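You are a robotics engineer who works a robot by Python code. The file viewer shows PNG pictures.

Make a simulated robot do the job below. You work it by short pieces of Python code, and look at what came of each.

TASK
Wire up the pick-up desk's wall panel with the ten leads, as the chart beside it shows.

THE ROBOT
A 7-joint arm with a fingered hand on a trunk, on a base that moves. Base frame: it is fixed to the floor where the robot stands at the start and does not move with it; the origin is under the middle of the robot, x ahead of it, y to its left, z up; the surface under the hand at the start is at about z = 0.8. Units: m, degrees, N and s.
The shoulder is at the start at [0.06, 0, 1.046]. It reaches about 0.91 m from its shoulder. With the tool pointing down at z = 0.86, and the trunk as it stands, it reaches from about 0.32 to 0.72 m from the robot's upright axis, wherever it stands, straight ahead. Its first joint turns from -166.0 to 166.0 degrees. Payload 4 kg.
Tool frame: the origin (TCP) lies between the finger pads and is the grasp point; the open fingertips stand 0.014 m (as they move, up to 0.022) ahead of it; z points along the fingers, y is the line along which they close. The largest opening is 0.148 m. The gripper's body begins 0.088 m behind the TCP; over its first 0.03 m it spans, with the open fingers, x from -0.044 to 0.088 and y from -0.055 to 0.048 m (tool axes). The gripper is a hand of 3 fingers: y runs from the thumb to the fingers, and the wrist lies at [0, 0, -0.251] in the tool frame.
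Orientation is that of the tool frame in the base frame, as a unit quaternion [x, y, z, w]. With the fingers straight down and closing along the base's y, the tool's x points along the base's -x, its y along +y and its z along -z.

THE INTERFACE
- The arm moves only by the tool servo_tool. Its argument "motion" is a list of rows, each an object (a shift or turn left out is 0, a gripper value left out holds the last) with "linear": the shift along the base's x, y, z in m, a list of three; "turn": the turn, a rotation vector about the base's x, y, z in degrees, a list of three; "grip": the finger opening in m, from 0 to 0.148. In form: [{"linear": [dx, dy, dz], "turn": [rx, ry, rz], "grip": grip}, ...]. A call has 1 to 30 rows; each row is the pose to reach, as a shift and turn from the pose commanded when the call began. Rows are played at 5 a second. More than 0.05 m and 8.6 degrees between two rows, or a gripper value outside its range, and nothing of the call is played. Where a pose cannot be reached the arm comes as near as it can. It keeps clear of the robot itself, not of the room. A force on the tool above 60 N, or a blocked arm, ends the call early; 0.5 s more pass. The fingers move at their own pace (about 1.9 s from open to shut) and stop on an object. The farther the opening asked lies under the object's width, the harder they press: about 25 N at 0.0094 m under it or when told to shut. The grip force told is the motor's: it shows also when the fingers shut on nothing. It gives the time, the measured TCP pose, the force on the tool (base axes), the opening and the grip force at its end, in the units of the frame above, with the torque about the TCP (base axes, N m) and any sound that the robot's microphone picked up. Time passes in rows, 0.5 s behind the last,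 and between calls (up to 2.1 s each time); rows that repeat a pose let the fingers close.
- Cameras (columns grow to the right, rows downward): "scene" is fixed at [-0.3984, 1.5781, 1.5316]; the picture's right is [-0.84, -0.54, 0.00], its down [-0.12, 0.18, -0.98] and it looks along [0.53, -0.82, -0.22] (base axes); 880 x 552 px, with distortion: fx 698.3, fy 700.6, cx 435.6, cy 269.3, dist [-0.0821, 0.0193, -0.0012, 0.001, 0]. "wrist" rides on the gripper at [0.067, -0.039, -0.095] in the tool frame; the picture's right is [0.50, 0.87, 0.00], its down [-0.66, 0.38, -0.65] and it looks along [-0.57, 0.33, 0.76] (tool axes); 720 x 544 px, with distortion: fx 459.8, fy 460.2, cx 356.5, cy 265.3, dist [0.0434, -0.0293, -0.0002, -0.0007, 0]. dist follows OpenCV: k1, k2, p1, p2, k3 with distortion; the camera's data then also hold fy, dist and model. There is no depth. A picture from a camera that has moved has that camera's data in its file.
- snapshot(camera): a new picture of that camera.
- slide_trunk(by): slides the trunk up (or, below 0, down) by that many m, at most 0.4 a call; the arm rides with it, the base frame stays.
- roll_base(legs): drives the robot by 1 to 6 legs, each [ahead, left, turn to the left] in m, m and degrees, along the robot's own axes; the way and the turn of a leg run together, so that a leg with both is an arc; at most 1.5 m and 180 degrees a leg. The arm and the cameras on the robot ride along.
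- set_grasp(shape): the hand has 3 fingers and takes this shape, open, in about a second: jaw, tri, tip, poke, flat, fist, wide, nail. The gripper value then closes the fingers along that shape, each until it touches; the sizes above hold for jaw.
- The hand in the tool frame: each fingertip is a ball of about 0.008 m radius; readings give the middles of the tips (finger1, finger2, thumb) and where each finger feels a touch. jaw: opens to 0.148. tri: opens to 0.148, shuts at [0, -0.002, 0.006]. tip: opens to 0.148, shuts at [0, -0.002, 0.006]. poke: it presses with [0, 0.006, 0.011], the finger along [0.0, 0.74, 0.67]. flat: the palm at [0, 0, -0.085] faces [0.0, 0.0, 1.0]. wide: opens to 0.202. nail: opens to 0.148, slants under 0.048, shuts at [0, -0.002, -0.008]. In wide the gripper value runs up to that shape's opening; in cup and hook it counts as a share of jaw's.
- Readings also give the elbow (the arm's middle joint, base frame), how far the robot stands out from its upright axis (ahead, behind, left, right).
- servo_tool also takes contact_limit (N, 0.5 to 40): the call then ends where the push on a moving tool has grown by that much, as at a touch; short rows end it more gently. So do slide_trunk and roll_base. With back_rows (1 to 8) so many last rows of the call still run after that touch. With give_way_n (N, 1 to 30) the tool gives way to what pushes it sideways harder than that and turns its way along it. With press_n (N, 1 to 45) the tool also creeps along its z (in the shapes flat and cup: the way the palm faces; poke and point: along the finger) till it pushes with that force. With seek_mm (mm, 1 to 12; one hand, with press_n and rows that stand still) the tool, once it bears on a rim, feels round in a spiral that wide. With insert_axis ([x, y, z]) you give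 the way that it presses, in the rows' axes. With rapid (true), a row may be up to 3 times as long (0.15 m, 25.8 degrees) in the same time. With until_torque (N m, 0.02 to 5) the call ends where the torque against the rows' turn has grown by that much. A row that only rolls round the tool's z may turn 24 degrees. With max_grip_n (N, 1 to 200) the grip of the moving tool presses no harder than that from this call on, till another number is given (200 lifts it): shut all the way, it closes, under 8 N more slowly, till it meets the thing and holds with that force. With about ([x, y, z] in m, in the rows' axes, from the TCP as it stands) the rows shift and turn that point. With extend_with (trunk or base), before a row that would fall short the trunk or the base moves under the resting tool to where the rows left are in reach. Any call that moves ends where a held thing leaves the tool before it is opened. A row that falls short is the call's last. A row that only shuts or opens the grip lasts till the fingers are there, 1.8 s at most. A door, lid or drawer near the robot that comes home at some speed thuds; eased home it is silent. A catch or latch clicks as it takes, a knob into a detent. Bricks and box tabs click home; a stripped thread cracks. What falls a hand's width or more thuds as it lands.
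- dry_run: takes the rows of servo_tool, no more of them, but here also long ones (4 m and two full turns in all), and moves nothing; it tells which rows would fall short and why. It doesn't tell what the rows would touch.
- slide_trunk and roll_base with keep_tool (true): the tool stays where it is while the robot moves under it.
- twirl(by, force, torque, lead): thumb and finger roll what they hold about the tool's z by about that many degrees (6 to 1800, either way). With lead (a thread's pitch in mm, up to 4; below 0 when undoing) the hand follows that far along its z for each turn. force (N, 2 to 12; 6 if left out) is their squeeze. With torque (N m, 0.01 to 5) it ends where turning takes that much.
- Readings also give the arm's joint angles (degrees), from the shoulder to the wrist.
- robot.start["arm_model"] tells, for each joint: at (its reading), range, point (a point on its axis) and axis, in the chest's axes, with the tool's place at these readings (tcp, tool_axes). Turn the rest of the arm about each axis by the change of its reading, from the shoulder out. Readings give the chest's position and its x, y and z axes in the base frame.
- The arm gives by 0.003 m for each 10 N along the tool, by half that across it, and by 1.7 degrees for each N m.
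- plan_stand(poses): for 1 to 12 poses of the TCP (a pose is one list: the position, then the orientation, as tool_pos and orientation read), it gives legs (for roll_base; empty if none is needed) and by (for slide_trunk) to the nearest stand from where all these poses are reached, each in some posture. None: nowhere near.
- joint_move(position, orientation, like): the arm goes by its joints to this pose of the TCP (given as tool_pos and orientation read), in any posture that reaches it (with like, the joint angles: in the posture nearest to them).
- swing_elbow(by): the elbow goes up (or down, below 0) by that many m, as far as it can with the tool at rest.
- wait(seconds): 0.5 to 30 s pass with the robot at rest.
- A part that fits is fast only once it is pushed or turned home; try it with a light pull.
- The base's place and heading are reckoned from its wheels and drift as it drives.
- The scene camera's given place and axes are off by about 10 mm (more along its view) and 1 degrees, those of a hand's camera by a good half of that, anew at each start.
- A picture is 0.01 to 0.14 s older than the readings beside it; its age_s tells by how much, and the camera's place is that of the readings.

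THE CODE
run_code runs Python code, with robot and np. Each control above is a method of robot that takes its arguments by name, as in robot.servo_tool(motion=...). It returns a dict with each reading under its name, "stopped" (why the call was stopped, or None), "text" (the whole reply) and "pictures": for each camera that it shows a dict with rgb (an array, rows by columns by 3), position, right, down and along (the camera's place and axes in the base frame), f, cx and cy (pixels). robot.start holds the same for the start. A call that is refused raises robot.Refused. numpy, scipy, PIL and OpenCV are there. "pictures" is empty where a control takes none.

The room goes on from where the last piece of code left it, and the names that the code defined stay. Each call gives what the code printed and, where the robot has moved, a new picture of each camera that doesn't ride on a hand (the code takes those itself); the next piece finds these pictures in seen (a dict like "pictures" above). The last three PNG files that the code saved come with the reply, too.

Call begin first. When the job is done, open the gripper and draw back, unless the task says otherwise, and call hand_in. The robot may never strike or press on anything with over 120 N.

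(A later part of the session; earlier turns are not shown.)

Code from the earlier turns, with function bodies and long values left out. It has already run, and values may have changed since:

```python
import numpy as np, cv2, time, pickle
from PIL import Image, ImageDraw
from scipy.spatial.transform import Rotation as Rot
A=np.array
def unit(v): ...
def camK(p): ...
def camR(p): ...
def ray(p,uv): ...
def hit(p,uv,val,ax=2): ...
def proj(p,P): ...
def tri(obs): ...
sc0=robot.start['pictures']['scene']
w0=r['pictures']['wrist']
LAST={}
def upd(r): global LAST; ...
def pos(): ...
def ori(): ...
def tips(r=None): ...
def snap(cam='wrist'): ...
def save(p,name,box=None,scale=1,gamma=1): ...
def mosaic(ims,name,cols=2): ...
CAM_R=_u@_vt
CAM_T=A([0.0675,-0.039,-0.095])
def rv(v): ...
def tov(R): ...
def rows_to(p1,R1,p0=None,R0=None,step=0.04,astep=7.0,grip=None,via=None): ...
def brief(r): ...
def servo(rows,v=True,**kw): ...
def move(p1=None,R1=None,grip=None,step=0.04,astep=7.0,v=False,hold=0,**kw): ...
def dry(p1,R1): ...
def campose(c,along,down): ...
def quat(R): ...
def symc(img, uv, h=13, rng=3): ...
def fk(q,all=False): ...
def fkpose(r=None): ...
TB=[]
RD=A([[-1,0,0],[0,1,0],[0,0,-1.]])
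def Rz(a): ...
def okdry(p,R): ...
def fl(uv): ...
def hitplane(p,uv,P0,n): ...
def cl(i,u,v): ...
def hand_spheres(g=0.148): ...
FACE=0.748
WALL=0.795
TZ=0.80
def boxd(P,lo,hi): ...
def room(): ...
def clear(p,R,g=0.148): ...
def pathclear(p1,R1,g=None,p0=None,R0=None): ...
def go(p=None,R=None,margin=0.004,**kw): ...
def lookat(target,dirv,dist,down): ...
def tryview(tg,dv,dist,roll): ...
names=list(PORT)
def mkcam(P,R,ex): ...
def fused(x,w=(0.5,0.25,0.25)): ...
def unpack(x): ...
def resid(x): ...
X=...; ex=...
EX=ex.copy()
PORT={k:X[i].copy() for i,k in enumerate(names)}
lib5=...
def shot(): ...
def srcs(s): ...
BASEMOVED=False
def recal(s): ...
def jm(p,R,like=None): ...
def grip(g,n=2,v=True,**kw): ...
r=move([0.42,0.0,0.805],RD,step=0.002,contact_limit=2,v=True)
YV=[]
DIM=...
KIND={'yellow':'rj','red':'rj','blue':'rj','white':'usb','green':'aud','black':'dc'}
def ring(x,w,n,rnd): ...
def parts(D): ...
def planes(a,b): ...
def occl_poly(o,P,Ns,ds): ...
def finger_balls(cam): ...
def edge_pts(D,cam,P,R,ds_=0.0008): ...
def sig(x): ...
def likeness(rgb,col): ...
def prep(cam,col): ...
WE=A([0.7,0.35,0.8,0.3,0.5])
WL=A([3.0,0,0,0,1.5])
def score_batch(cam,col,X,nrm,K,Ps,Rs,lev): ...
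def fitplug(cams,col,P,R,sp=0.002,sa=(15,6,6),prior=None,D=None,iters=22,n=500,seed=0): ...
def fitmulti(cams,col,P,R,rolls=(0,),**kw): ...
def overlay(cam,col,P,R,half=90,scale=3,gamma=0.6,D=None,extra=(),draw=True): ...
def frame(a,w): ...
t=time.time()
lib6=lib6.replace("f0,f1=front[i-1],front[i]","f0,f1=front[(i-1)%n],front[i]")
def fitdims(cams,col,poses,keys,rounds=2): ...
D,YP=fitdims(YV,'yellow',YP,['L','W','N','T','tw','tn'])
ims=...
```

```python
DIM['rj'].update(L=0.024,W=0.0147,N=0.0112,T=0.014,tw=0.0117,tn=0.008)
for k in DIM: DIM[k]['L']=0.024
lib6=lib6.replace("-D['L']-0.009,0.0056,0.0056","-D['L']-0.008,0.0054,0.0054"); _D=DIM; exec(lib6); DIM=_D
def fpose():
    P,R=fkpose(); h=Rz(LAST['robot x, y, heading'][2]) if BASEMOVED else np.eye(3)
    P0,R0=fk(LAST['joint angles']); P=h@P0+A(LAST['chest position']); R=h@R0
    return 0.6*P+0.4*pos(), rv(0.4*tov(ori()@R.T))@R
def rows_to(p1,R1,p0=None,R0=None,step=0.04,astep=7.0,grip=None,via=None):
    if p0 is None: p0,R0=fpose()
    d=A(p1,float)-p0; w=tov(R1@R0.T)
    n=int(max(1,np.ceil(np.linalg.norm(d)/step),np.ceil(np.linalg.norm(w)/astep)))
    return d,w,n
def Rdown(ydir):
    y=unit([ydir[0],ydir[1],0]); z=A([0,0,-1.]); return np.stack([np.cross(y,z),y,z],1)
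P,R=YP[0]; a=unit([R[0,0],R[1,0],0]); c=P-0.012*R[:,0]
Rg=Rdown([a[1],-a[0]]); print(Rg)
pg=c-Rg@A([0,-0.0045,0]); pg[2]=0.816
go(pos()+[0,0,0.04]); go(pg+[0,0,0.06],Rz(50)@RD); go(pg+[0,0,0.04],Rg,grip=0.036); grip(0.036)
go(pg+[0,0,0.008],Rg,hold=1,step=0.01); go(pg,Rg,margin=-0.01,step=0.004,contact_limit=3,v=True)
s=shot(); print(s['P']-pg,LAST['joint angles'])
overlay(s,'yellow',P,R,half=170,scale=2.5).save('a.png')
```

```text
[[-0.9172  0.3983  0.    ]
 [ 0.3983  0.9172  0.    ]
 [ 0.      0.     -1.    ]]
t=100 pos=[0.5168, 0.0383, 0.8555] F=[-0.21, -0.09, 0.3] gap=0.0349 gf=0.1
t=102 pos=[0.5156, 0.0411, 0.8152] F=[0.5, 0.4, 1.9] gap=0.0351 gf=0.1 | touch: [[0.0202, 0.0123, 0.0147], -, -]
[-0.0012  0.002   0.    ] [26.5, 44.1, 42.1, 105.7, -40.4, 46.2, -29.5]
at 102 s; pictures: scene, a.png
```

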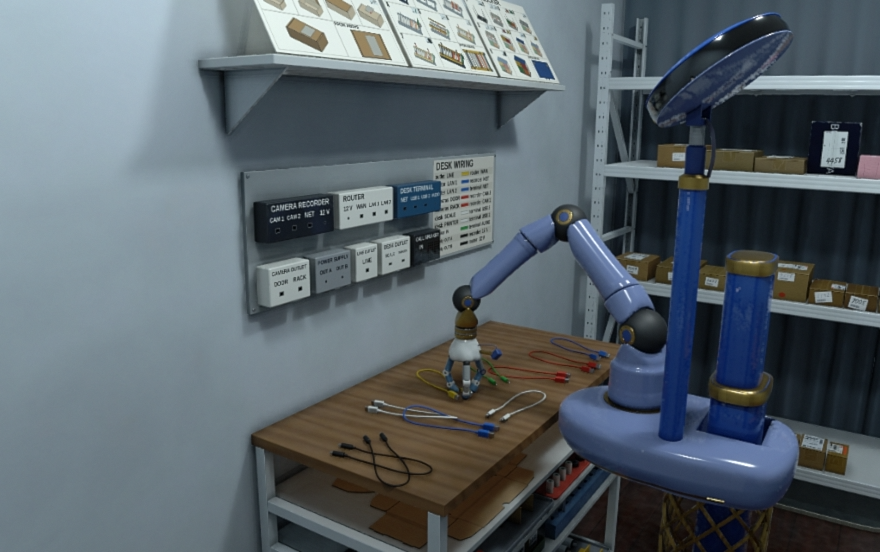

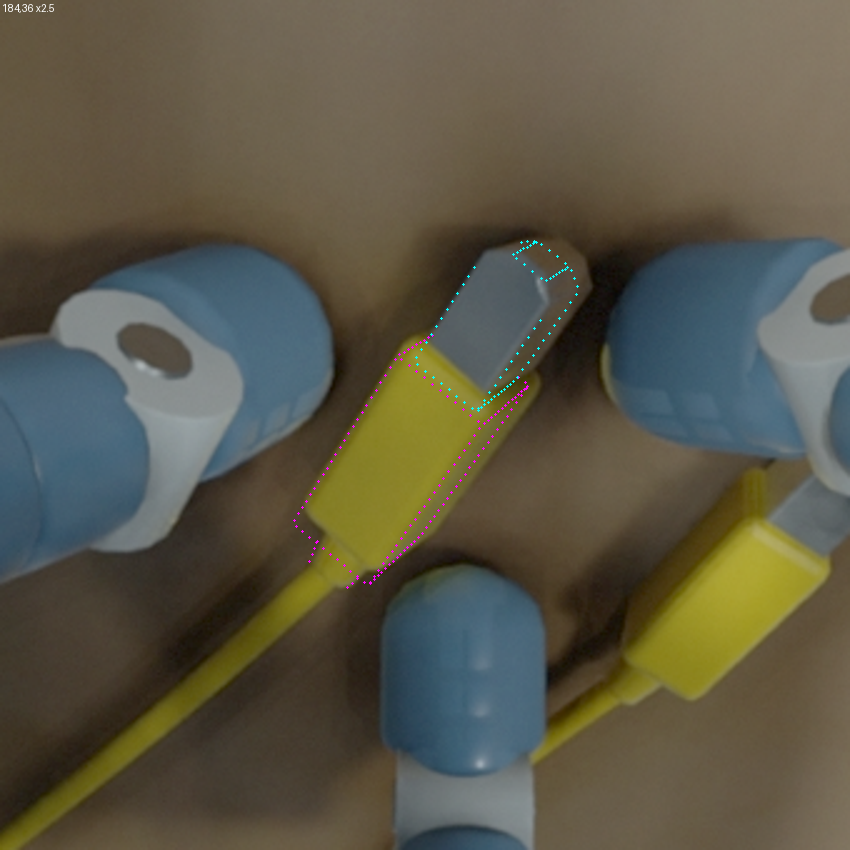

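```python
servo([{'linear':[0,0,0.0007]}],v=False)
r=grip(0,n=3,max_grip_n=12); print(tips()); s1=shot()
r=move(pos()+[0,0,0.03],Rg,step=0.008,hold=2,v=True); print(tips()); s2=shot()
mosaic([save(s,None,(180,60,560,400),2,0.6) for s in (s1,s2)],'m.png',2)
```

```text
t=104 pos=[0.5139, 0.0406, 0.8148] F=[-0.02, -0.04, 0.0] gap=0.0173 gf=11.4 | touch: [[0.0081, 0.0028, 0.0049], [-0.0048, 0.0007, 0.0067], [-0.0011, -0.0111, 0.0045]]
[[ 0.0102  0.008   0.0038]
 [-0.0058  0.0055  0.0033]
 [-0.0003 -0.0164  0.0046]]
t=106 pos=[0.5154, 0.0425, 0.8444] F=[-0.06, 0.23, 0.65] gap=0.0160 gf=11.9 | touch: [[0.0078, 0.0023, 0.0053], [-0.0058, -0.0009, 0.007], [-0.0013, -0.012, 0.0046]]
[[ 0.0107  0.0065  0.0036]
 [-0.0069  0.0048  0.004 ]
 [-0.0008 -0.0172  0.0061]]
at 106 s; pictures: scene, m.png
```

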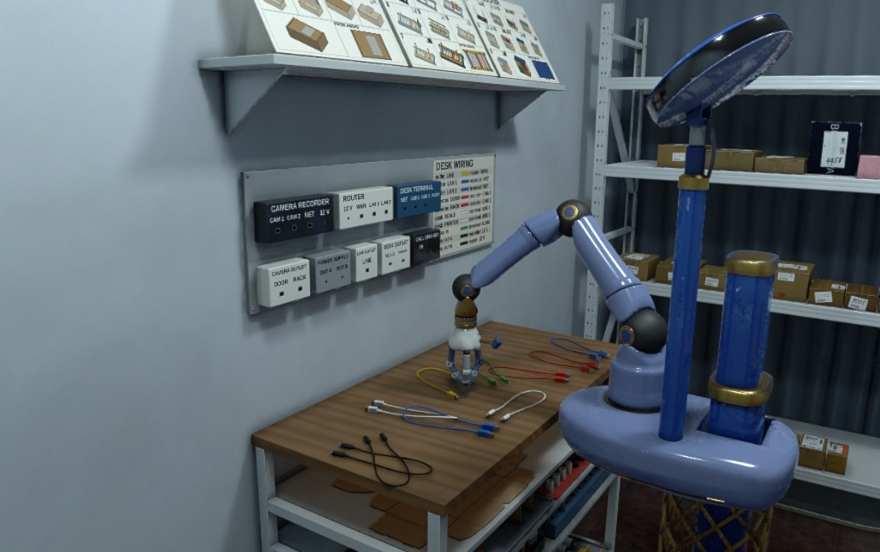

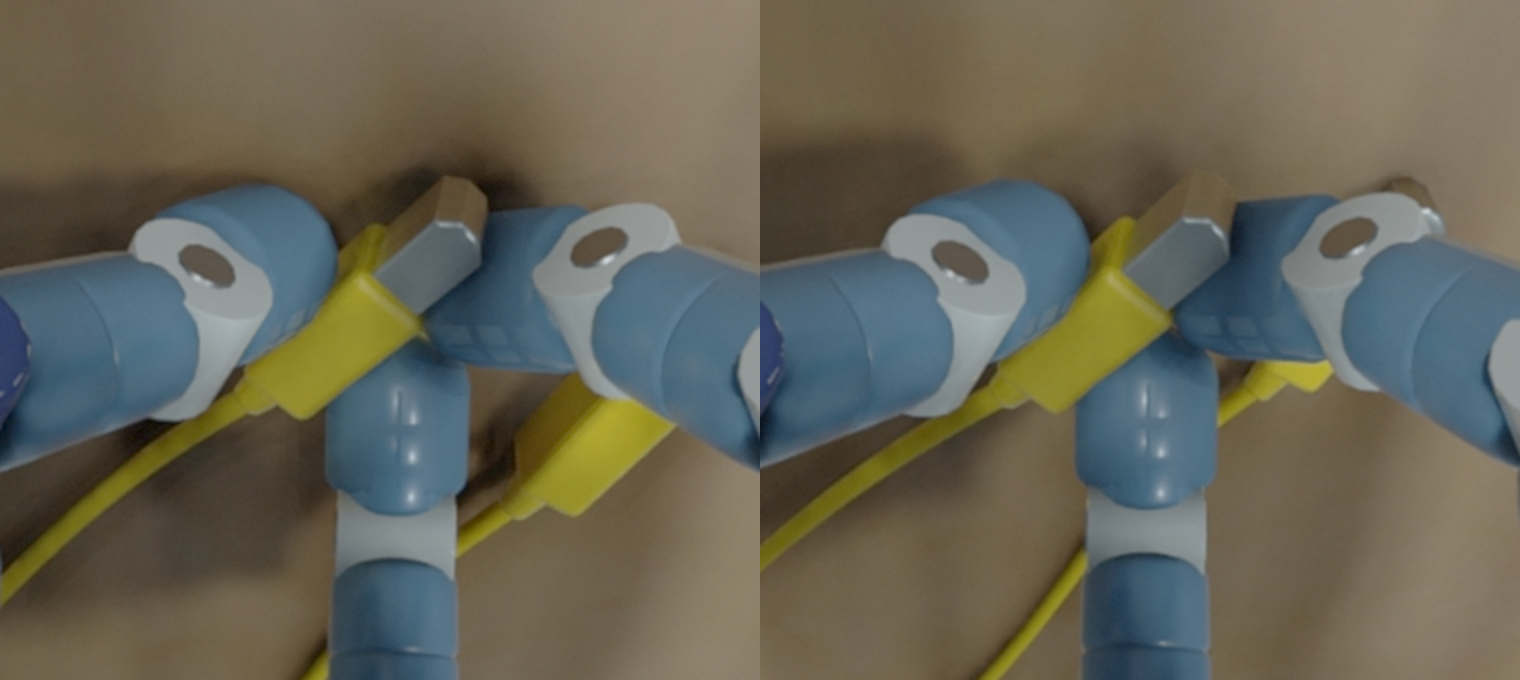

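```python
ims=[]
for z in [0.95,1.1,1.3]:
    go([0.50 if z<1.2 else 0.45,0.06,z],Rg,step=0.02,hold=2,v=True); sc=snap('scene'); ims.append(save(sc,None,(380,150,560,420),3.2,0.8))
mosaic(ims,'m.png',3); s=shot(); save(s,'a.png')
```

```text
t=107 pos=[0.4991, 0.0586, 0.9486] F=[-0.14, 0.22, 0.7] gap=0.0161 gf=11.7 | touch: [[0.0079, 0.0019, 0.0055], [-0.0068, -0.0007, 0.0057], [-0.0013, -0.0114, 0.0053]]
t=110 pos=[0.5022, 0.0608, 1.1002] F=[-0.36, 0.29, 0.4] gap=0.0161 gf=12.0 | touch: [[0.0078, 0.0022, 0.0052], [-0.0068, -0.0009, 0.0061], [0.0, -0.0122, 0.005]]
would fall short: row 5 (row 5: joint 6 at its end (1 is at the shoulder); short by 0.017 m and 0.0 degrees; the last pose is in reach with the trunk moved by 0.05 m; with extend_with the robot looks for a place from which the rows are in reach)
fingertips at the last pose, as now bent (base frame): [[0.443, 0.069, 1.295], [0.46, 0.061, 1.295], [0.444, 0.044, 1.293]]
Traceback (most recent call last):
  File "code20", line 3, in <module>
    go([0.50 if z<1.2 else 0.45,0.06,z],Rg,step=0.02,hold=2,v=True); sc=snap('scene'); ims.append(save(sc,None,(380,150,560,420),3.2,0.8))
    ~~^^^^^^^^^^^^^^^^^^^^^^^^^^^^^^^^^^^^^^^^^^^^^^^^^^^^^^^^^^^^^
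RuntimeError: dry fail
at 110 s; pictures: scene
```

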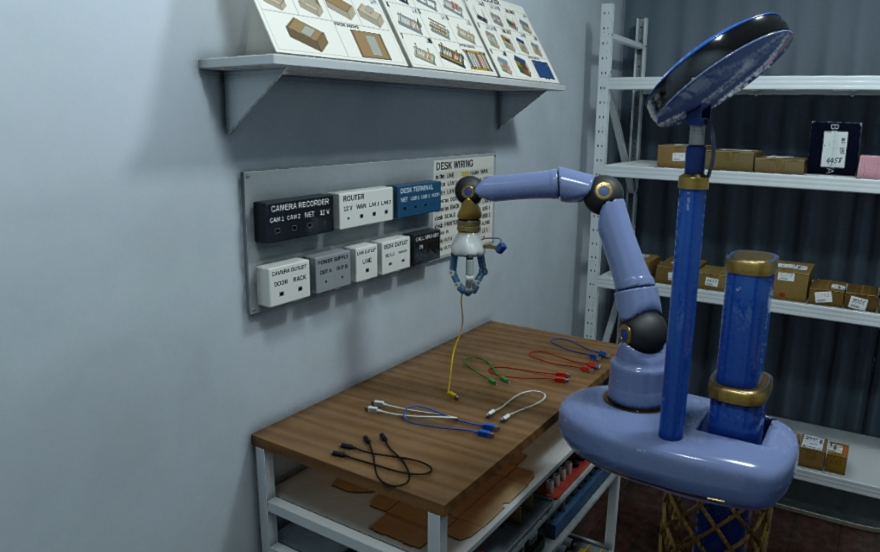

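```python
for z in [1.15,1.20]:
    go([0.50,0.06,z],Rg,step=0.015,hold=2,v=True); sc=snap('scene'); ims.append(save(sc,None,(380,150,560,420),3.2,0.8))
ims=[i.crop((100,200,450,864)) for i in ims]
for k in range(2):
    upd(robot.wait(seconds=1.3)); ims.append(save(snap('scene'),None,(380,150,560,420),3.2,0.8).crop((100,200,450,864)))
mosaic(ims,'m.png',6)
```

```text
t=111 pos=[0.5002, 0.0605, 1.1487] F=[-0.4, -0.33, -0.32] gap=0.0161 gf=11.8 | touch: [[0.0084, 0.0013, 0.0052], [-0.0075, -0.0009, 0.0062], [-0.0007, -0.0124, 0.0047]]
t=112 pos=[0.5008, 0.0604, 1.1989] F=[0.04, -0.3, -0.25] gap=0.0160 gf=11.7 | touch: [[0.0085, 0.0006, 0.0046], [-0.0069, -0.0004, 0.0058], [-0.0017, -0.0118, 0.005]]
at 115 s; pictures: scene
```

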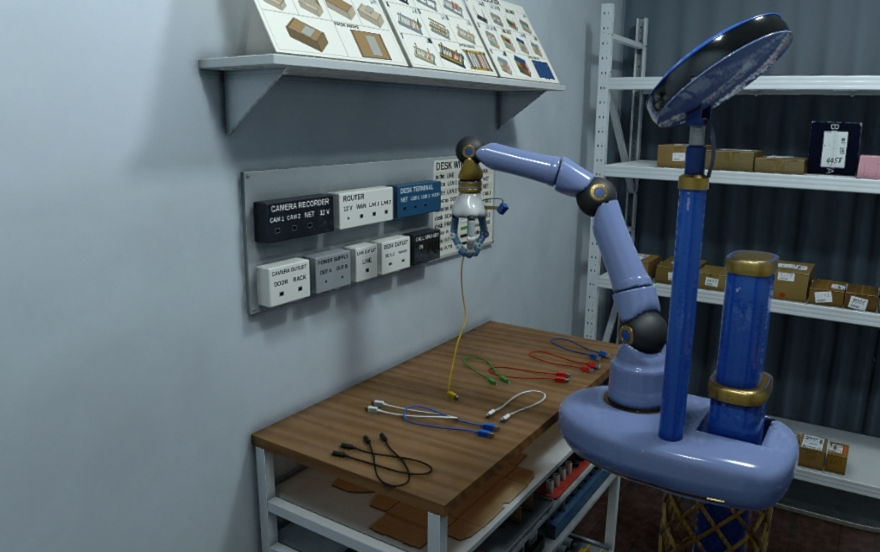

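```python
r=upd(robot.slide_trunk(by=0.06)); print(brief(r)); 
def scrop(): return save(snap('scene'),None,(410,190,520,420),3.4,0.8)
ims=ims[:2]+[ims[3]]+[scrop()]
go([0.50,0.06,1.30],Rg,step=0.015,hold=2,v=True); ims.append(scrop())
mosaic(ims,'m.png',5); save(shot(),'a.png',gamma=0.7)
```

```text
t=116 pos=[0.5013, 0.0611, 1.2558] F=[-0.4, 0.2, 0.0] gap=0.0156 gf=11.9 | touch: [[0.0072, 0.0015, 0.0048], [-0.0064, -0.0014, 0.0051], [-0.0008, -0.0116, 0.0055]]
t=117 pos=[0.4986, 0.0579, 1.3003] F=[-0.18, -0.14, 0.19] gap=0.0156 gf=12.1 | touch: [[0.0078, 0.0008, 0.0047], [-0.0071, -0.001, 0.0062], [-0.0016, -0.0118, 0.0056]]
at 118 s; pictures: scene, m.png, a.png
```

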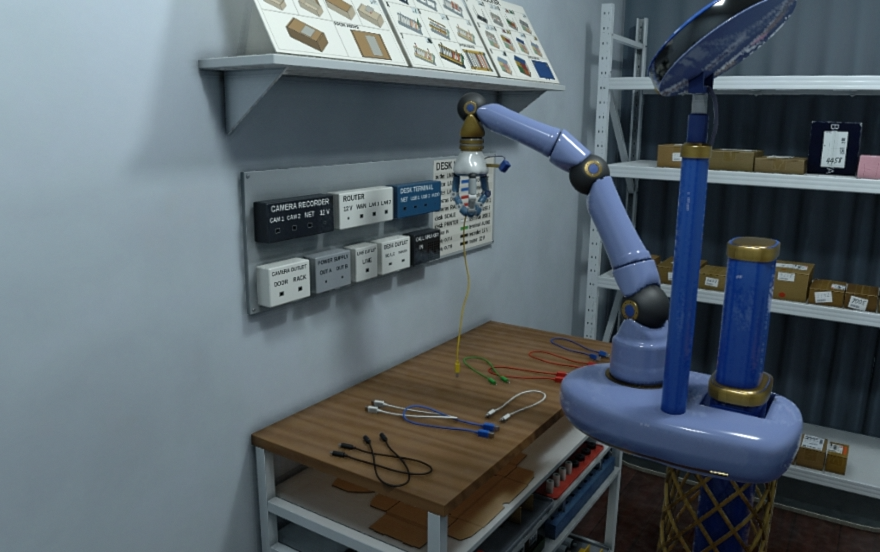

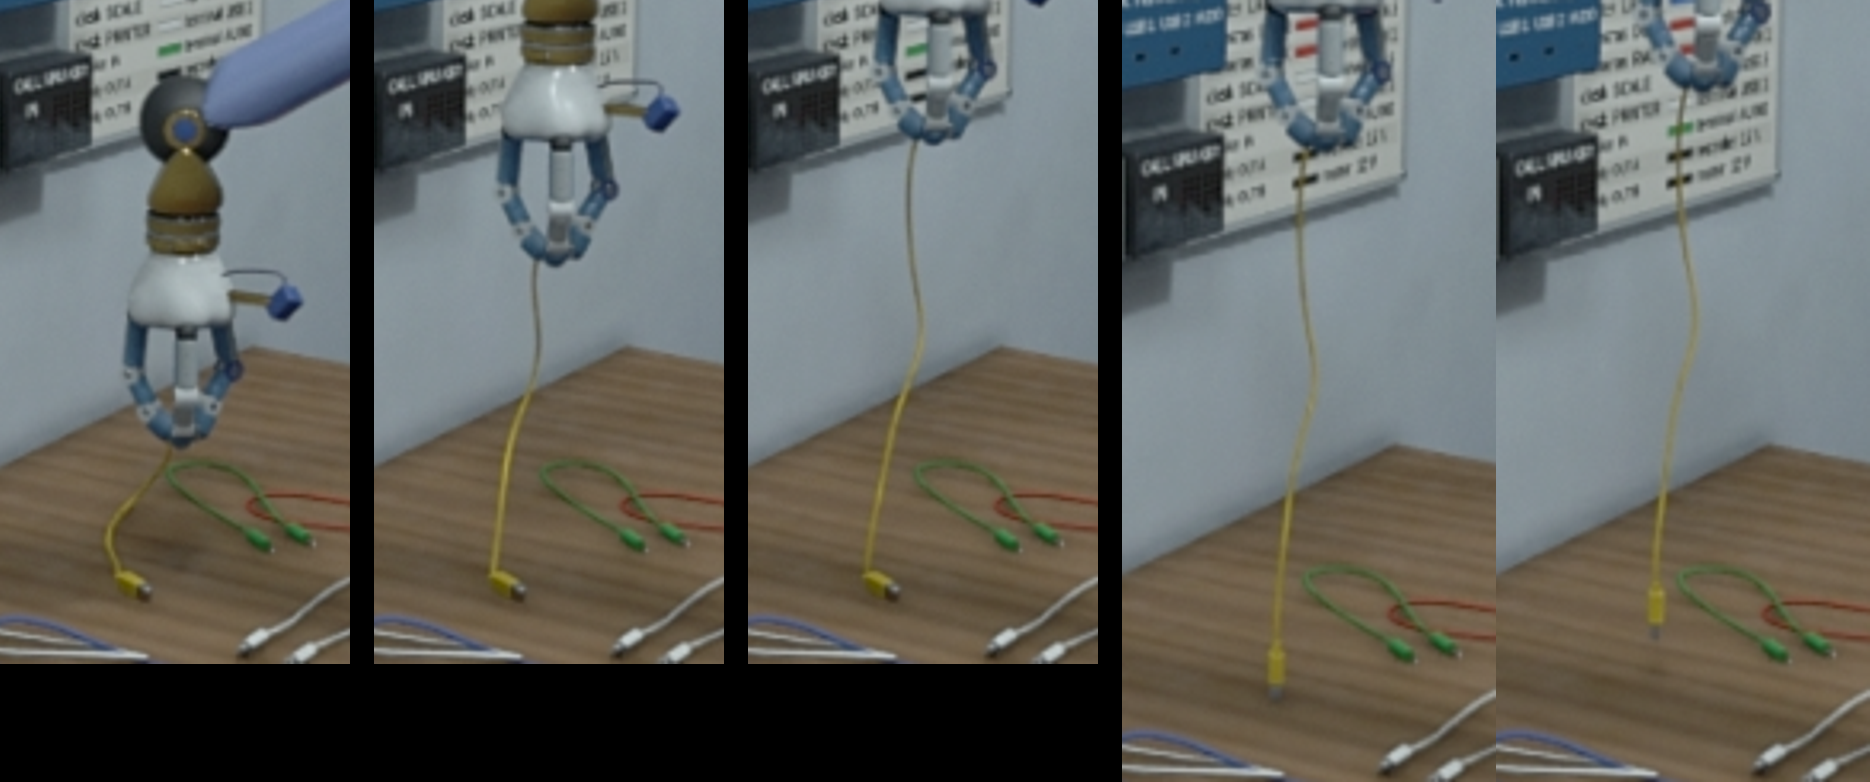

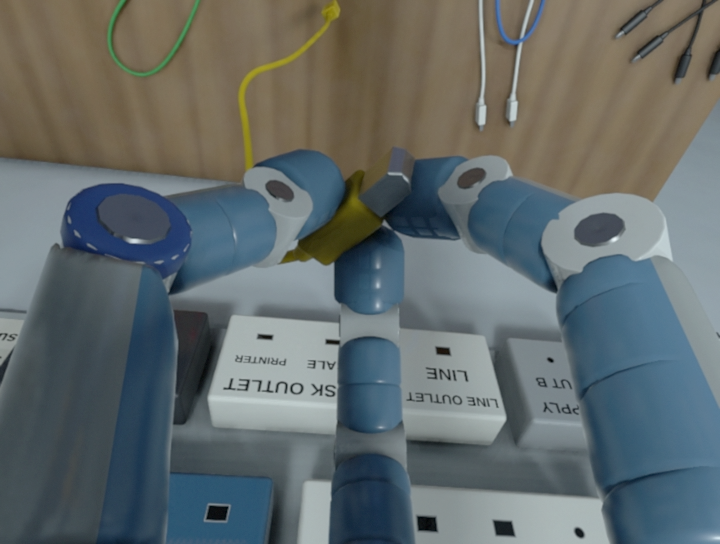

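```python
sc=snap('scene'); im=save(sc,None,(380,400,640,552),5,0.6); im.save('a.png')
for uv in [(447,503),(447,516),(500,458),(500,470),(430,515),(446,516),(447,548),(520,492),(560,458)]: print(uv,hit(sc,uv,0.245,0))
w=recal(dict(w0,q=A(robot.start['joint angles']),chest=A(robot.start['chest position']),tp=A(robot.start['tool_pos']),tR=Rot.from_quat(robot.start['orientation']).as_matrix(),tips=A(robot.start['fingertips'])))
for uv in [(310,2),(500,128),(700,252)]: print(hit(w,uv,0.8))
save(w,'b.png',(300,0,720,280),3,0.6)
```

```text
(447, 503) [0.245  0.5454 0.7913]
(447, 516) [0.245  0.5452 0.7623]
(500, 458) [0.245  0.325  0.7902]
(500, 470) [0.245  0.3235 0.7601]
(430, 515) [0.245  0.6056 0.7965]
(446, 516) [0.245  0.5489 0.7643]
(447, 548) [0.245  0.5446 0.6896]
(520, 492) [0.245  0.2162 0.6522]
(560, 458) [ 0.245  -0.0251  0.6338]
[ 0.2611 -0.2518  0.8   ]
[ 0.2638 -0.1131  0.8   ]
[0.2643 0.0929 0.8   ]
at 119 s; pictures: a.png, b.png
```

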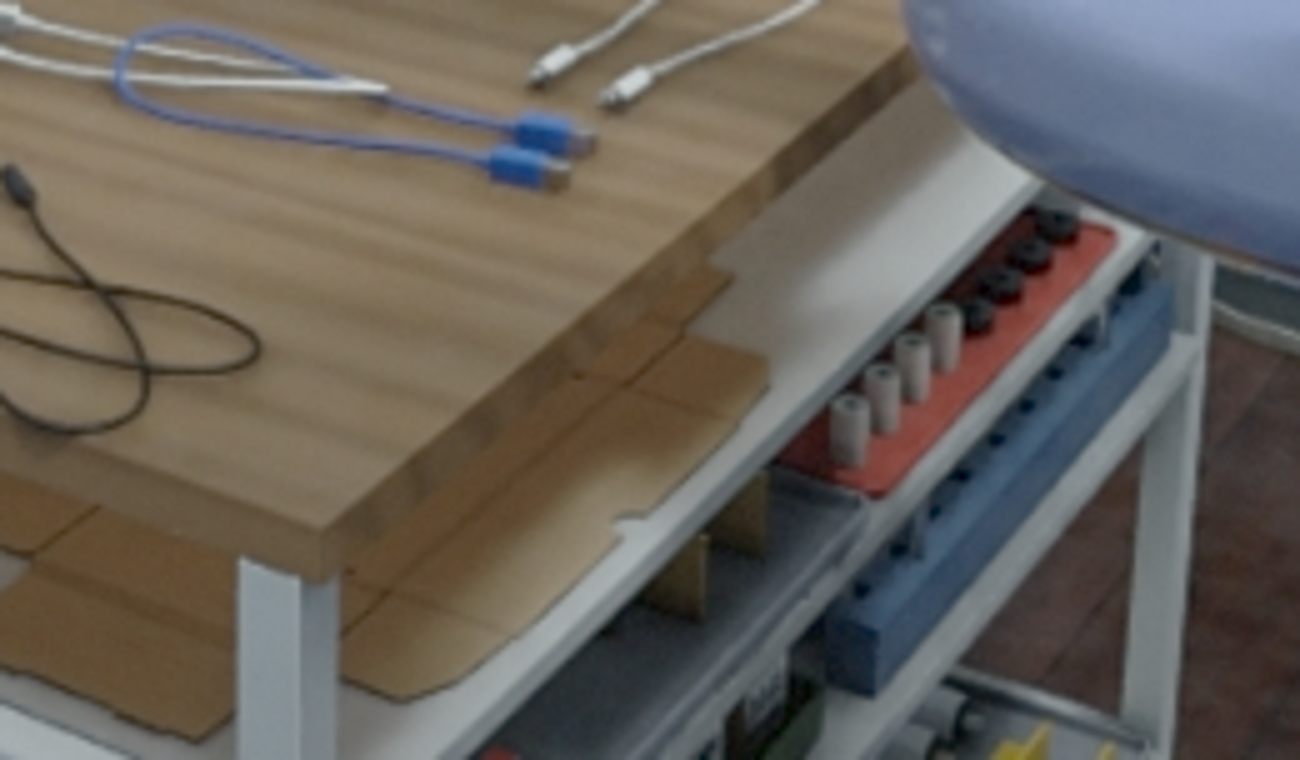

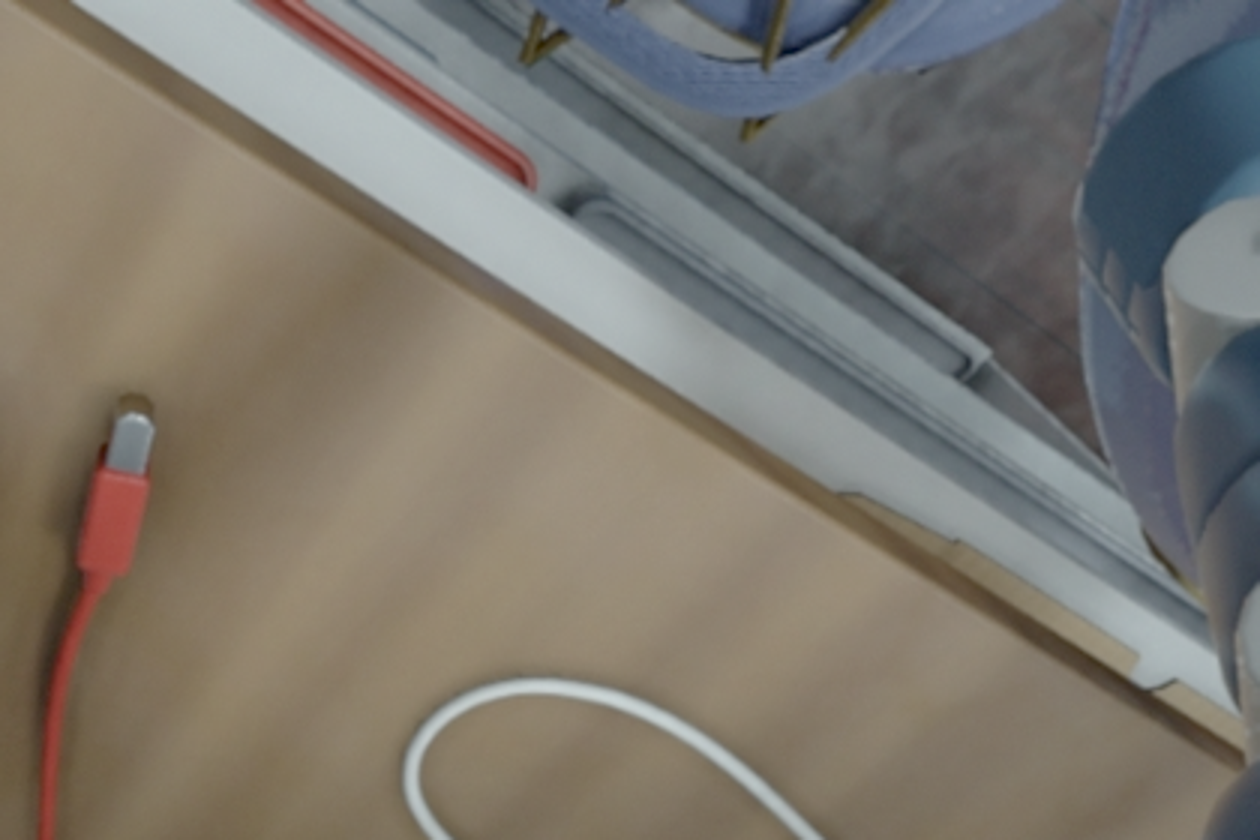

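```python
def ortho(cams,x0=0.22,x1=0.80,y0=-0.6,y1=0.6,res=0.001,z=0.804,name='map.png',gamma=0.7):
    xs=np.arange(x1,x0,-res); ys=np.arange(y1,y0,-res); G=np.stack(list(np.meshgrid(xs,ys,indexing='ij'))+[np.full((len(xs),len(ys)),z)],-1).reshape(-1,3)
    out=np.zeros((len(G),3),np.uint8); best=np.full(len(G),1e9)
    for c in cams:
        Q=(G-c['position'])@camR(c); uv=proj(c,G).astype(np.float32); H,W=c['rgb'].shape[:2]
        ok=(Q[:,2]>0.02)&(abs(Q[:,0]/Q[:,2])<0.9)&(abs(Q[:,1]/Q[:,2])<0.7)&(uv[:,0]>0)&(uv[:,0]<W-1)&(uv[:,1]>0)&(uv[:,1]<H-1)
        if W==720: ok&=~((uv[:,0]<85+np.maximum(0,uv[:,1]-250)*0.3)|(uv[:,0]>640-0*uv[:,1])|((abs(uv[:,0]-367)<45)&(uv[:,1]>362)))
        d=np.linalg.norm(Q,axis=1)**2/abs(G[:,2]-c['position'][2])*(3 if W!=720 else 1); m=ok&(d<best)
        im=cv2.remap(c['rgb'],uv[:,0].reshape(len(xs),-1),uv[:,1].reshape(len(xs),-1),cv2.INTER_LINEAR).reshape(-1,3); out[m]=im[m]; best[m]=d[m]
    im=save(out.reshape(len(xs),len(ys),3),None,gamma=gamma); dr=ImageDraw.Draw(im)
    for x in np.arange(np.ceil(x0*10)/10,x1,0.1): v=(x1-x)/res; dr.line((0,v,12,v),fill='white'); dr.text((14,v-5),'%.1f'%x,fill='white')
    for y in np.arange(np.ceil(y0*10)/10,y1,0.1):
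        u=(y1-y)/res; dr.text((u-8,2),'%.1f'%y,fill='white')
        for x in np.arange(np.ceil(x0*10)/10,x1,0.1): v=(x1-x)/res; dr.line((u-3,v,u+3,v),fill='white'); dr.line((u,v-3,u,v+3),fill='white')
    im.save(name)
TBc=[recal(s) for s in TB[1:]]
sc=dict(sc0)
ortho(TBc+[w,sc],res=0.0008)
```

```text
at 119 s; pictures: map.png
```

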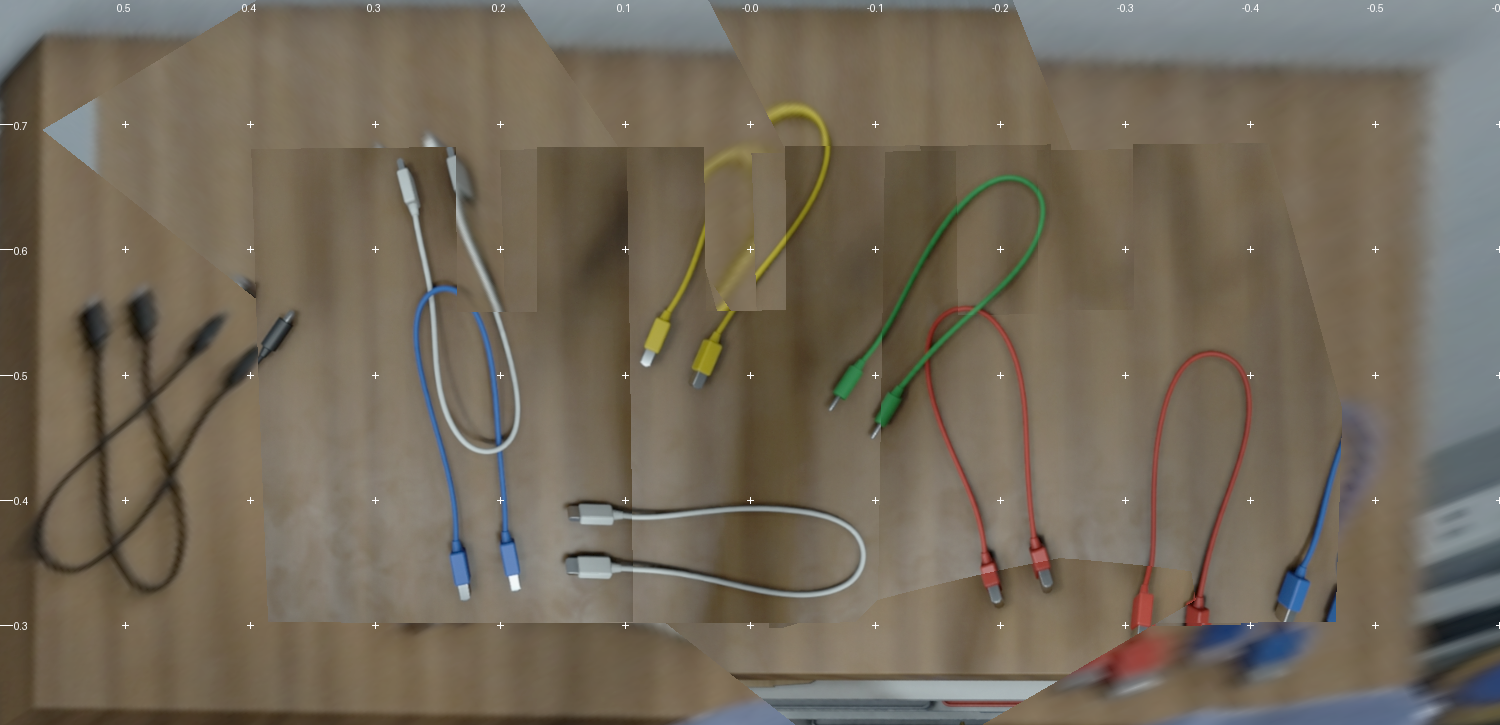

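```python
def path(wps,step=0.02,astep=6,hold=0,v=False,check=True,**kw):
    # wps: list of (p,R); played as continuous rows
    p0,R0=fpose(); seq=[]; pp,RR=p0,R0
    for p,R in wps:
        p=A(p,float); d,w,n=rows_to(p,R,pp,RR,step=step,astep=astep)
        seq+=[(pp+d*k/n,rv(w*k/n)@RR) for k in range(1,n+1)]; pp,RR=p,R
    seq+=[seq[-1]]*hold
    if check:
        c=min((clear(p,R,LAST['finger_gap']) for p,R in seq),key=lambda x:x[0])
        if c[0]<(0.003 if check is True else check): raise RuntimeError('clearance %s'%(c,))
    i=0; g=kw.pop('grip',None)
    while i<len(seq):
        rows=[]
        for p,R in seq[i:i+30]:
            w=tov(R@R0.T)
            if np.linalg.norm(w)>165: break
            rows.append({'linear':list(map(float,p-p0)),'turn':list(map(float,w))})
            if g is not None: rows[-1]['grip']=float(g)
        t=robot.dry_run(motion=rows)['text']
        if not t.startswith('every row'): print(t); raise RuntimeError('dry fail at %d/%d'%(i,len(seq)))
        r=servo(rows,v=v,**kw)
        if r.get('stopped'):
            if 'contact_limit' in kw: return r
            raise RuntimeError('stopped')
        i+=len(rows); p0,R0=seq[i-1]
    return r
def Y(a): return Rz(a)@RD
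def room(): return {'table':([0.263,-0.56,0.77],[0.8,0.57,TZ]),'under':([0.263,-0.56,0.0],[0.8,0.57,0.64]),'leg':([0.263,0.51,0.0],[0.32,0.57,0.8]),'wall':([WALL,-3,0],[2,3,3]),'up':([FACE,-0.2,1.25],[0.9,0.515,1.345]),'low':([FACE,-0.2,1.105],[0.9,0.515,1.2]),'shelf':([0.6,-0.75,1.60],[0.9,0.75,1.9]),'br1':([0.62,0.53,1.48],[0.9,0.62,1.62]),'br2':([0.62,-0.66,1.48],[0.9,-0.55,1.62])}
r=path([([0.42,0.2,1.28],Y(-100)),([0.265,0.36,1.27],Y(-180))],step=0.015,astep=6,hold=3,v=True); print(r['joint angles'])
upd(robot.wait(seconds=3))
save(snap('scene'),'a.png',(400,150,620,552),2.5,0.8)
```

```text
t=125 pos=[0.2654, 0.3591, 1.2708] F=[-0.26, 0.18, 0.05] gap=0.0155 gf=11.9 | touch: [[0.0092, 0.0006, 0.0044], [-0.0071, -0.001, 0.0048], [-0.0014, -0.0119, 0.0051]]
t=126 pos=[0.2654, 0.3591, 1.2709] F=[-0.06, 0.55, 0.06] gap=0.0155 gf=12.2 | touch: [[0.009, 0.0007, 0.0053], [-0.0072, -0.0006, 0.0048], [-0.0012, -0.0126, 0.0044]]
[-25.4, 14.4, 46.2, 69.2, -10.5, 100.2, 158.6]
at 129 s; pictures: scene, a.png
```

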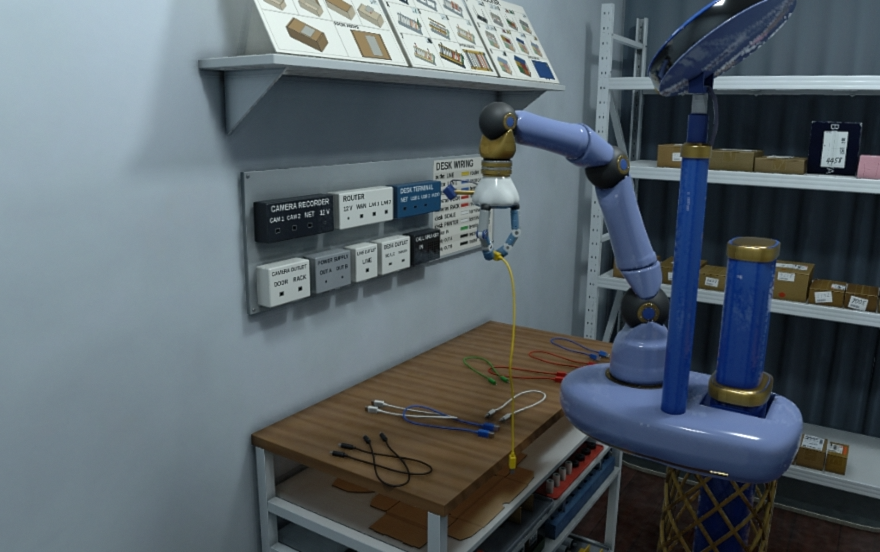

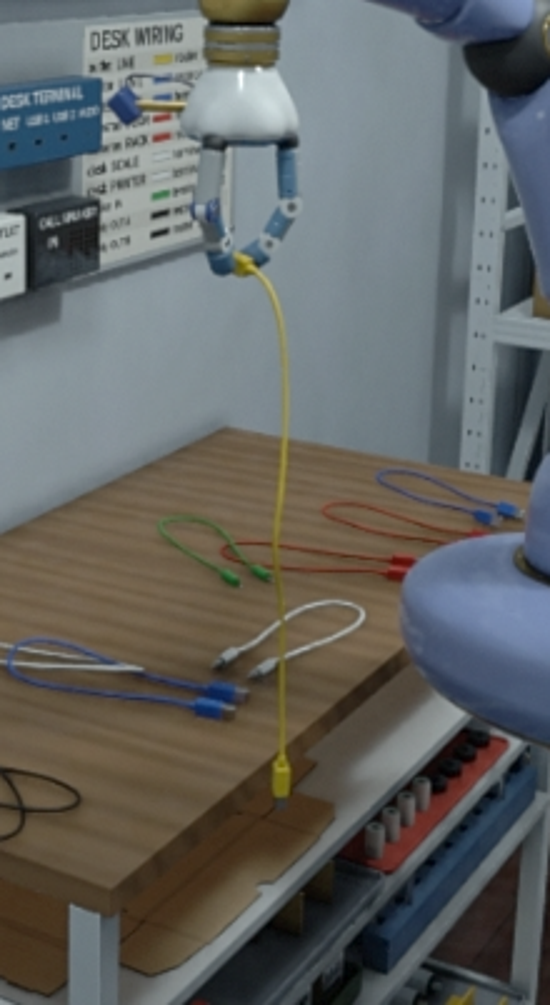

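```python
E=A([0.263,0.36,0.802]); u=unit([1,-0.10,0])
r=path([([0.275,0.36,1.12],Y(-180))],step=0.015,hold=2); ims=[save(snap('scene'),None,(330,280,600,552),2,0.8)]
wps=[]
for a in [70,55,40,25,12]:
    rad=0.322+0.018*(90-a)/90
    wps.append((E+u*rad*np.cos(np.radians(a))+[0,0,0.012+rad*np.sin(np.radians(a))],Y(-183)))
r=path(wps,step=0.015,hold=2,v=True); ims.append(save(snap('scene'),None,(330,280,600,552),2,0.8))
print(wps[-1][0]); s=shot(); ims.append(save(s,None,None,0.9,0.7)); mosaic(ims,'m.png',3)
```

```text
t=138 pos=[0.5879, 0.3277, 0.896] F=[0.4, 0.0, -0.6] gap=0.0156 gf=11.9 | touch: [[0.0094, 0.0003, 0.0053], [-0.0078, -0.0013, 0.0046], [-0.0013, -0.0122, 0.005]]
t=139 pos=[0.5922, 0.3284, 0.8865] F=[-0.2, -0.04, -0.58] gap=0.0156 gf=12.0 | touch: [[0.0084, 0.0006, 0.0041], [-0.0077, -0.0012, 0.0045], [-0.0007, -0.0128, 0.0043]]
[0.5916 0.3271 0.8842]
at 139 s; pictures: scene, m.png
```

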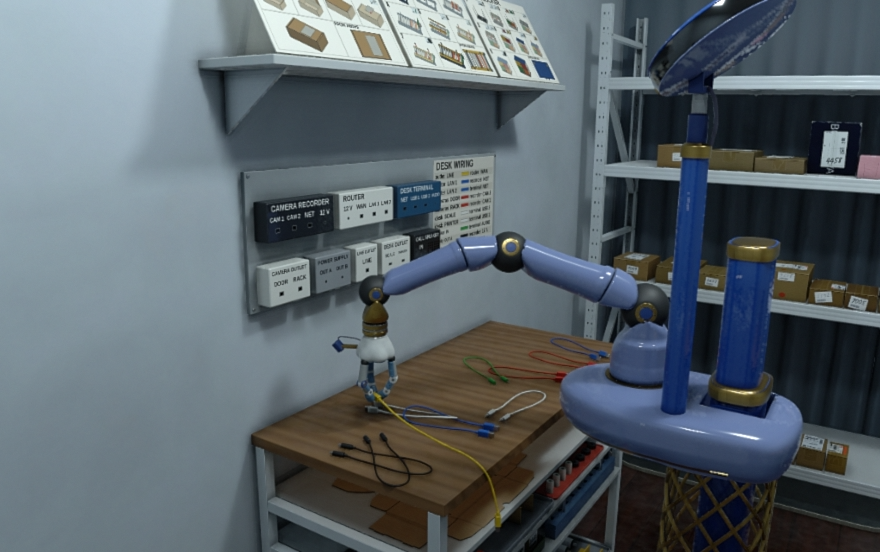

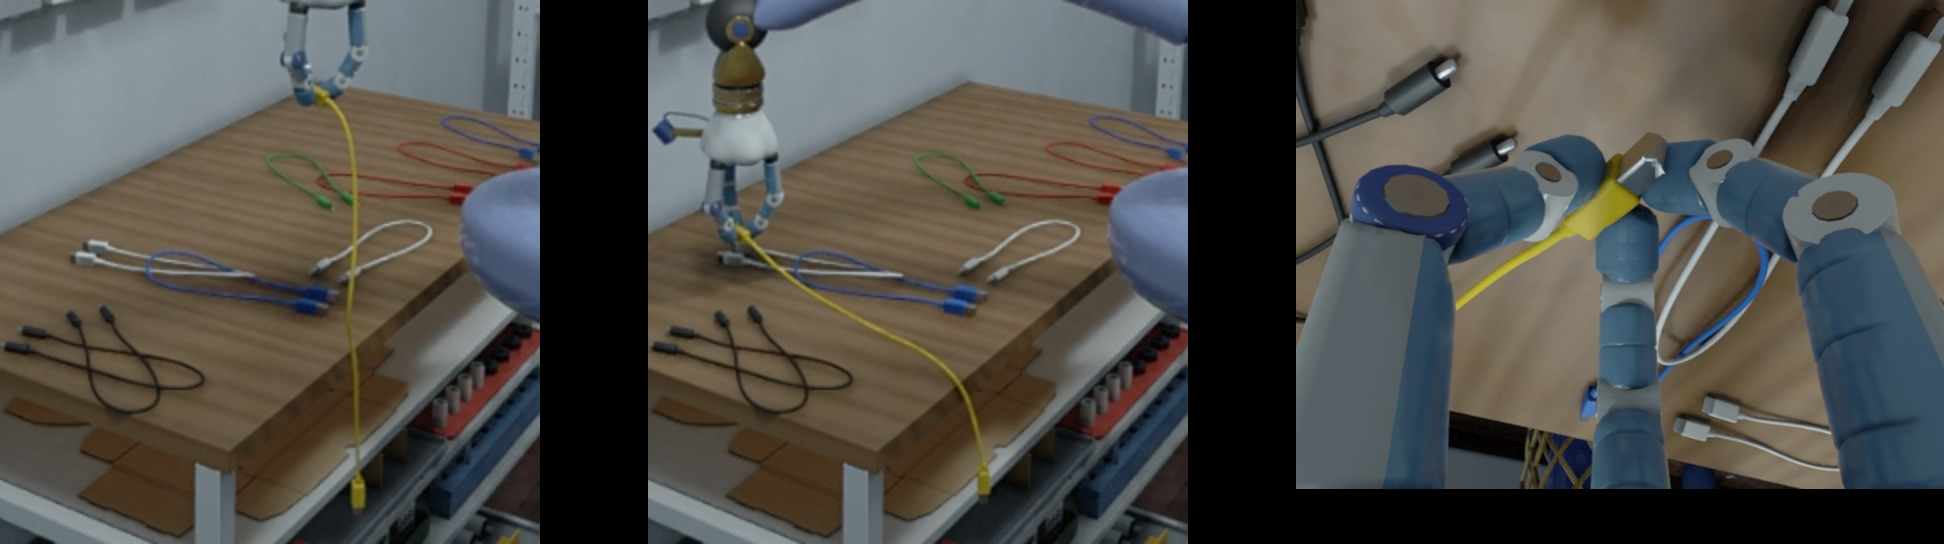

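```python
r=path([([0.596,0.327,0.83],Y(-183))],step=0.012)
r=move([0.596,0.327,0.814],Y(-183),step=0.003,contact_limit=2.5,v=True)
grip(0.034); 
move(pos()+[0,0,0.06],step=0.015,hold=2,v=True)
save(snap('scene'),'a.png',(330,330,600,552),3.5,0.8); print(LAST['joint angles'])
```

```text
t=142 pos=[0.5962, 0.3245, 0.8153] F=[0.2, 0.7, 1.4] gap=0.0157 gf=11.7 | touch: [[0.0097, 0.0001, 0.0042], [-0.0079, -0.0008, 0.0055], [-0.0009, -0.012, 0.005]]
t=143 pos=[0.5961, 0.3247, 0.8149] F=[0.2, 0.12, 0.4] gap=0.0335 gf=0.1
t=145 pos=[0.5973, 0.3235, 0.8723] F=[-0.04, -0.12, 0.09] gap=0.0343 gf=0.0 | heard: thud, thud
[-19.1, 66.7, 29.2, 50.8, -28.7, 68.2, 136.4]
at 145 s; pictures: scene, a.png
```

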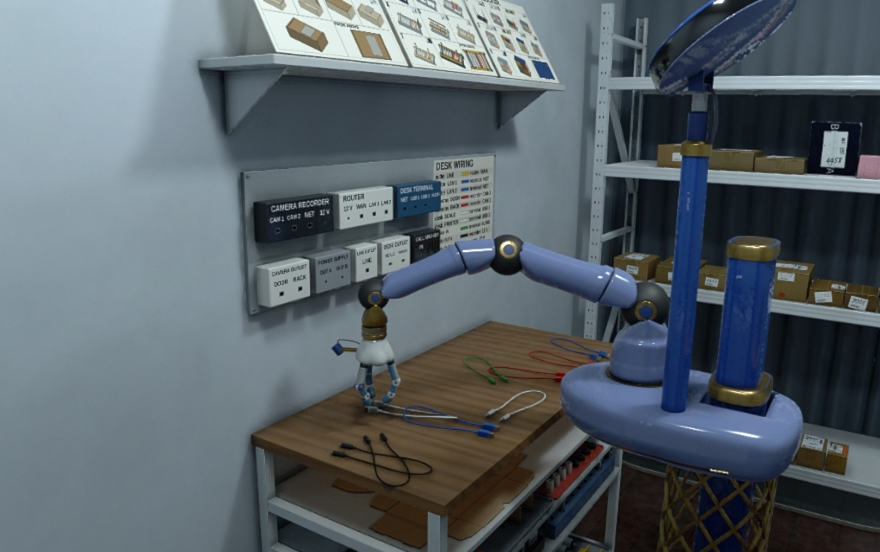

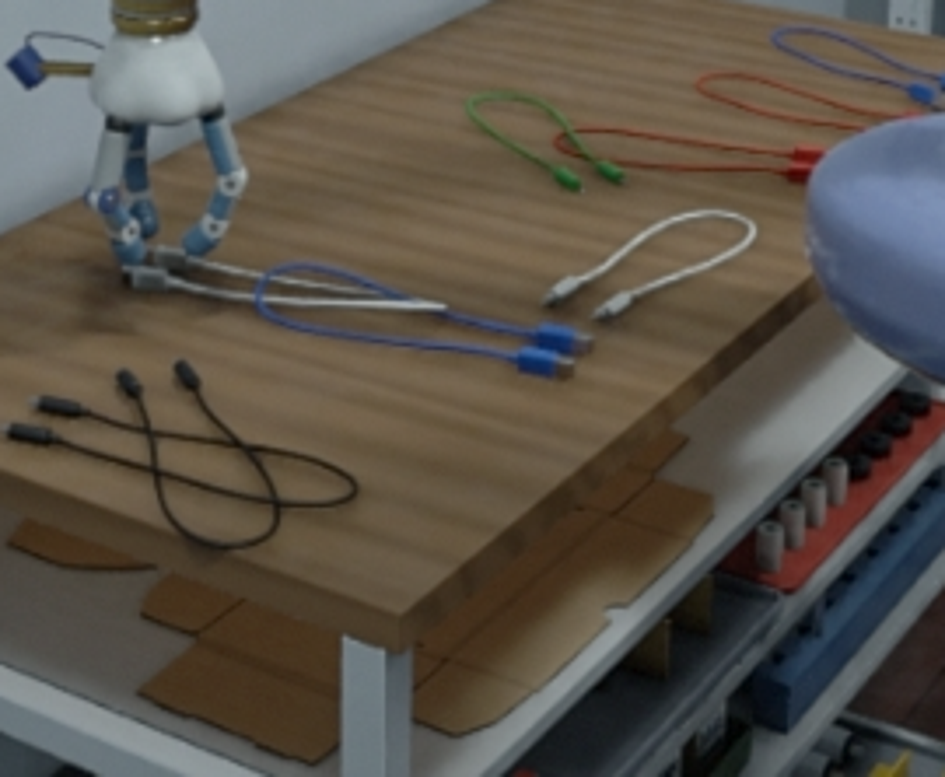

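```python
path([([0.45,0.33,0.98],Y(-130)),([0.25,0.40,1.0],Y(-60))],step=0.03,grip=0.148)
p,R=campose([0.10,0.42,1.0],[0.25,0,-1],[0,1,0])
print(p,R,dry(p,R))
go(p,R,hold=2); s=shot(); save(s,'a.png',None,1.5,0.6); print(LAST['joint angles'])
```

```text
[0.1298 0.4168 0.8808] [[-0.6225 -0.7608  0.1834]
 [-0.655   0.3782 -0.6541]
 [ 0.4283 -0.5273 -0.7338]] every row is in reach
fingertips at the last pose, as now bent (base frame): [[0.054, 0.383, 0.886], [0.143, 0.476, 0.824], [0.192, 0.382, 0.92]]
[-62.1, 71.3, 50.4, 69.5, -47.3, 105.4, -29.1]
at 154 s; pictures: scene, a.png
```

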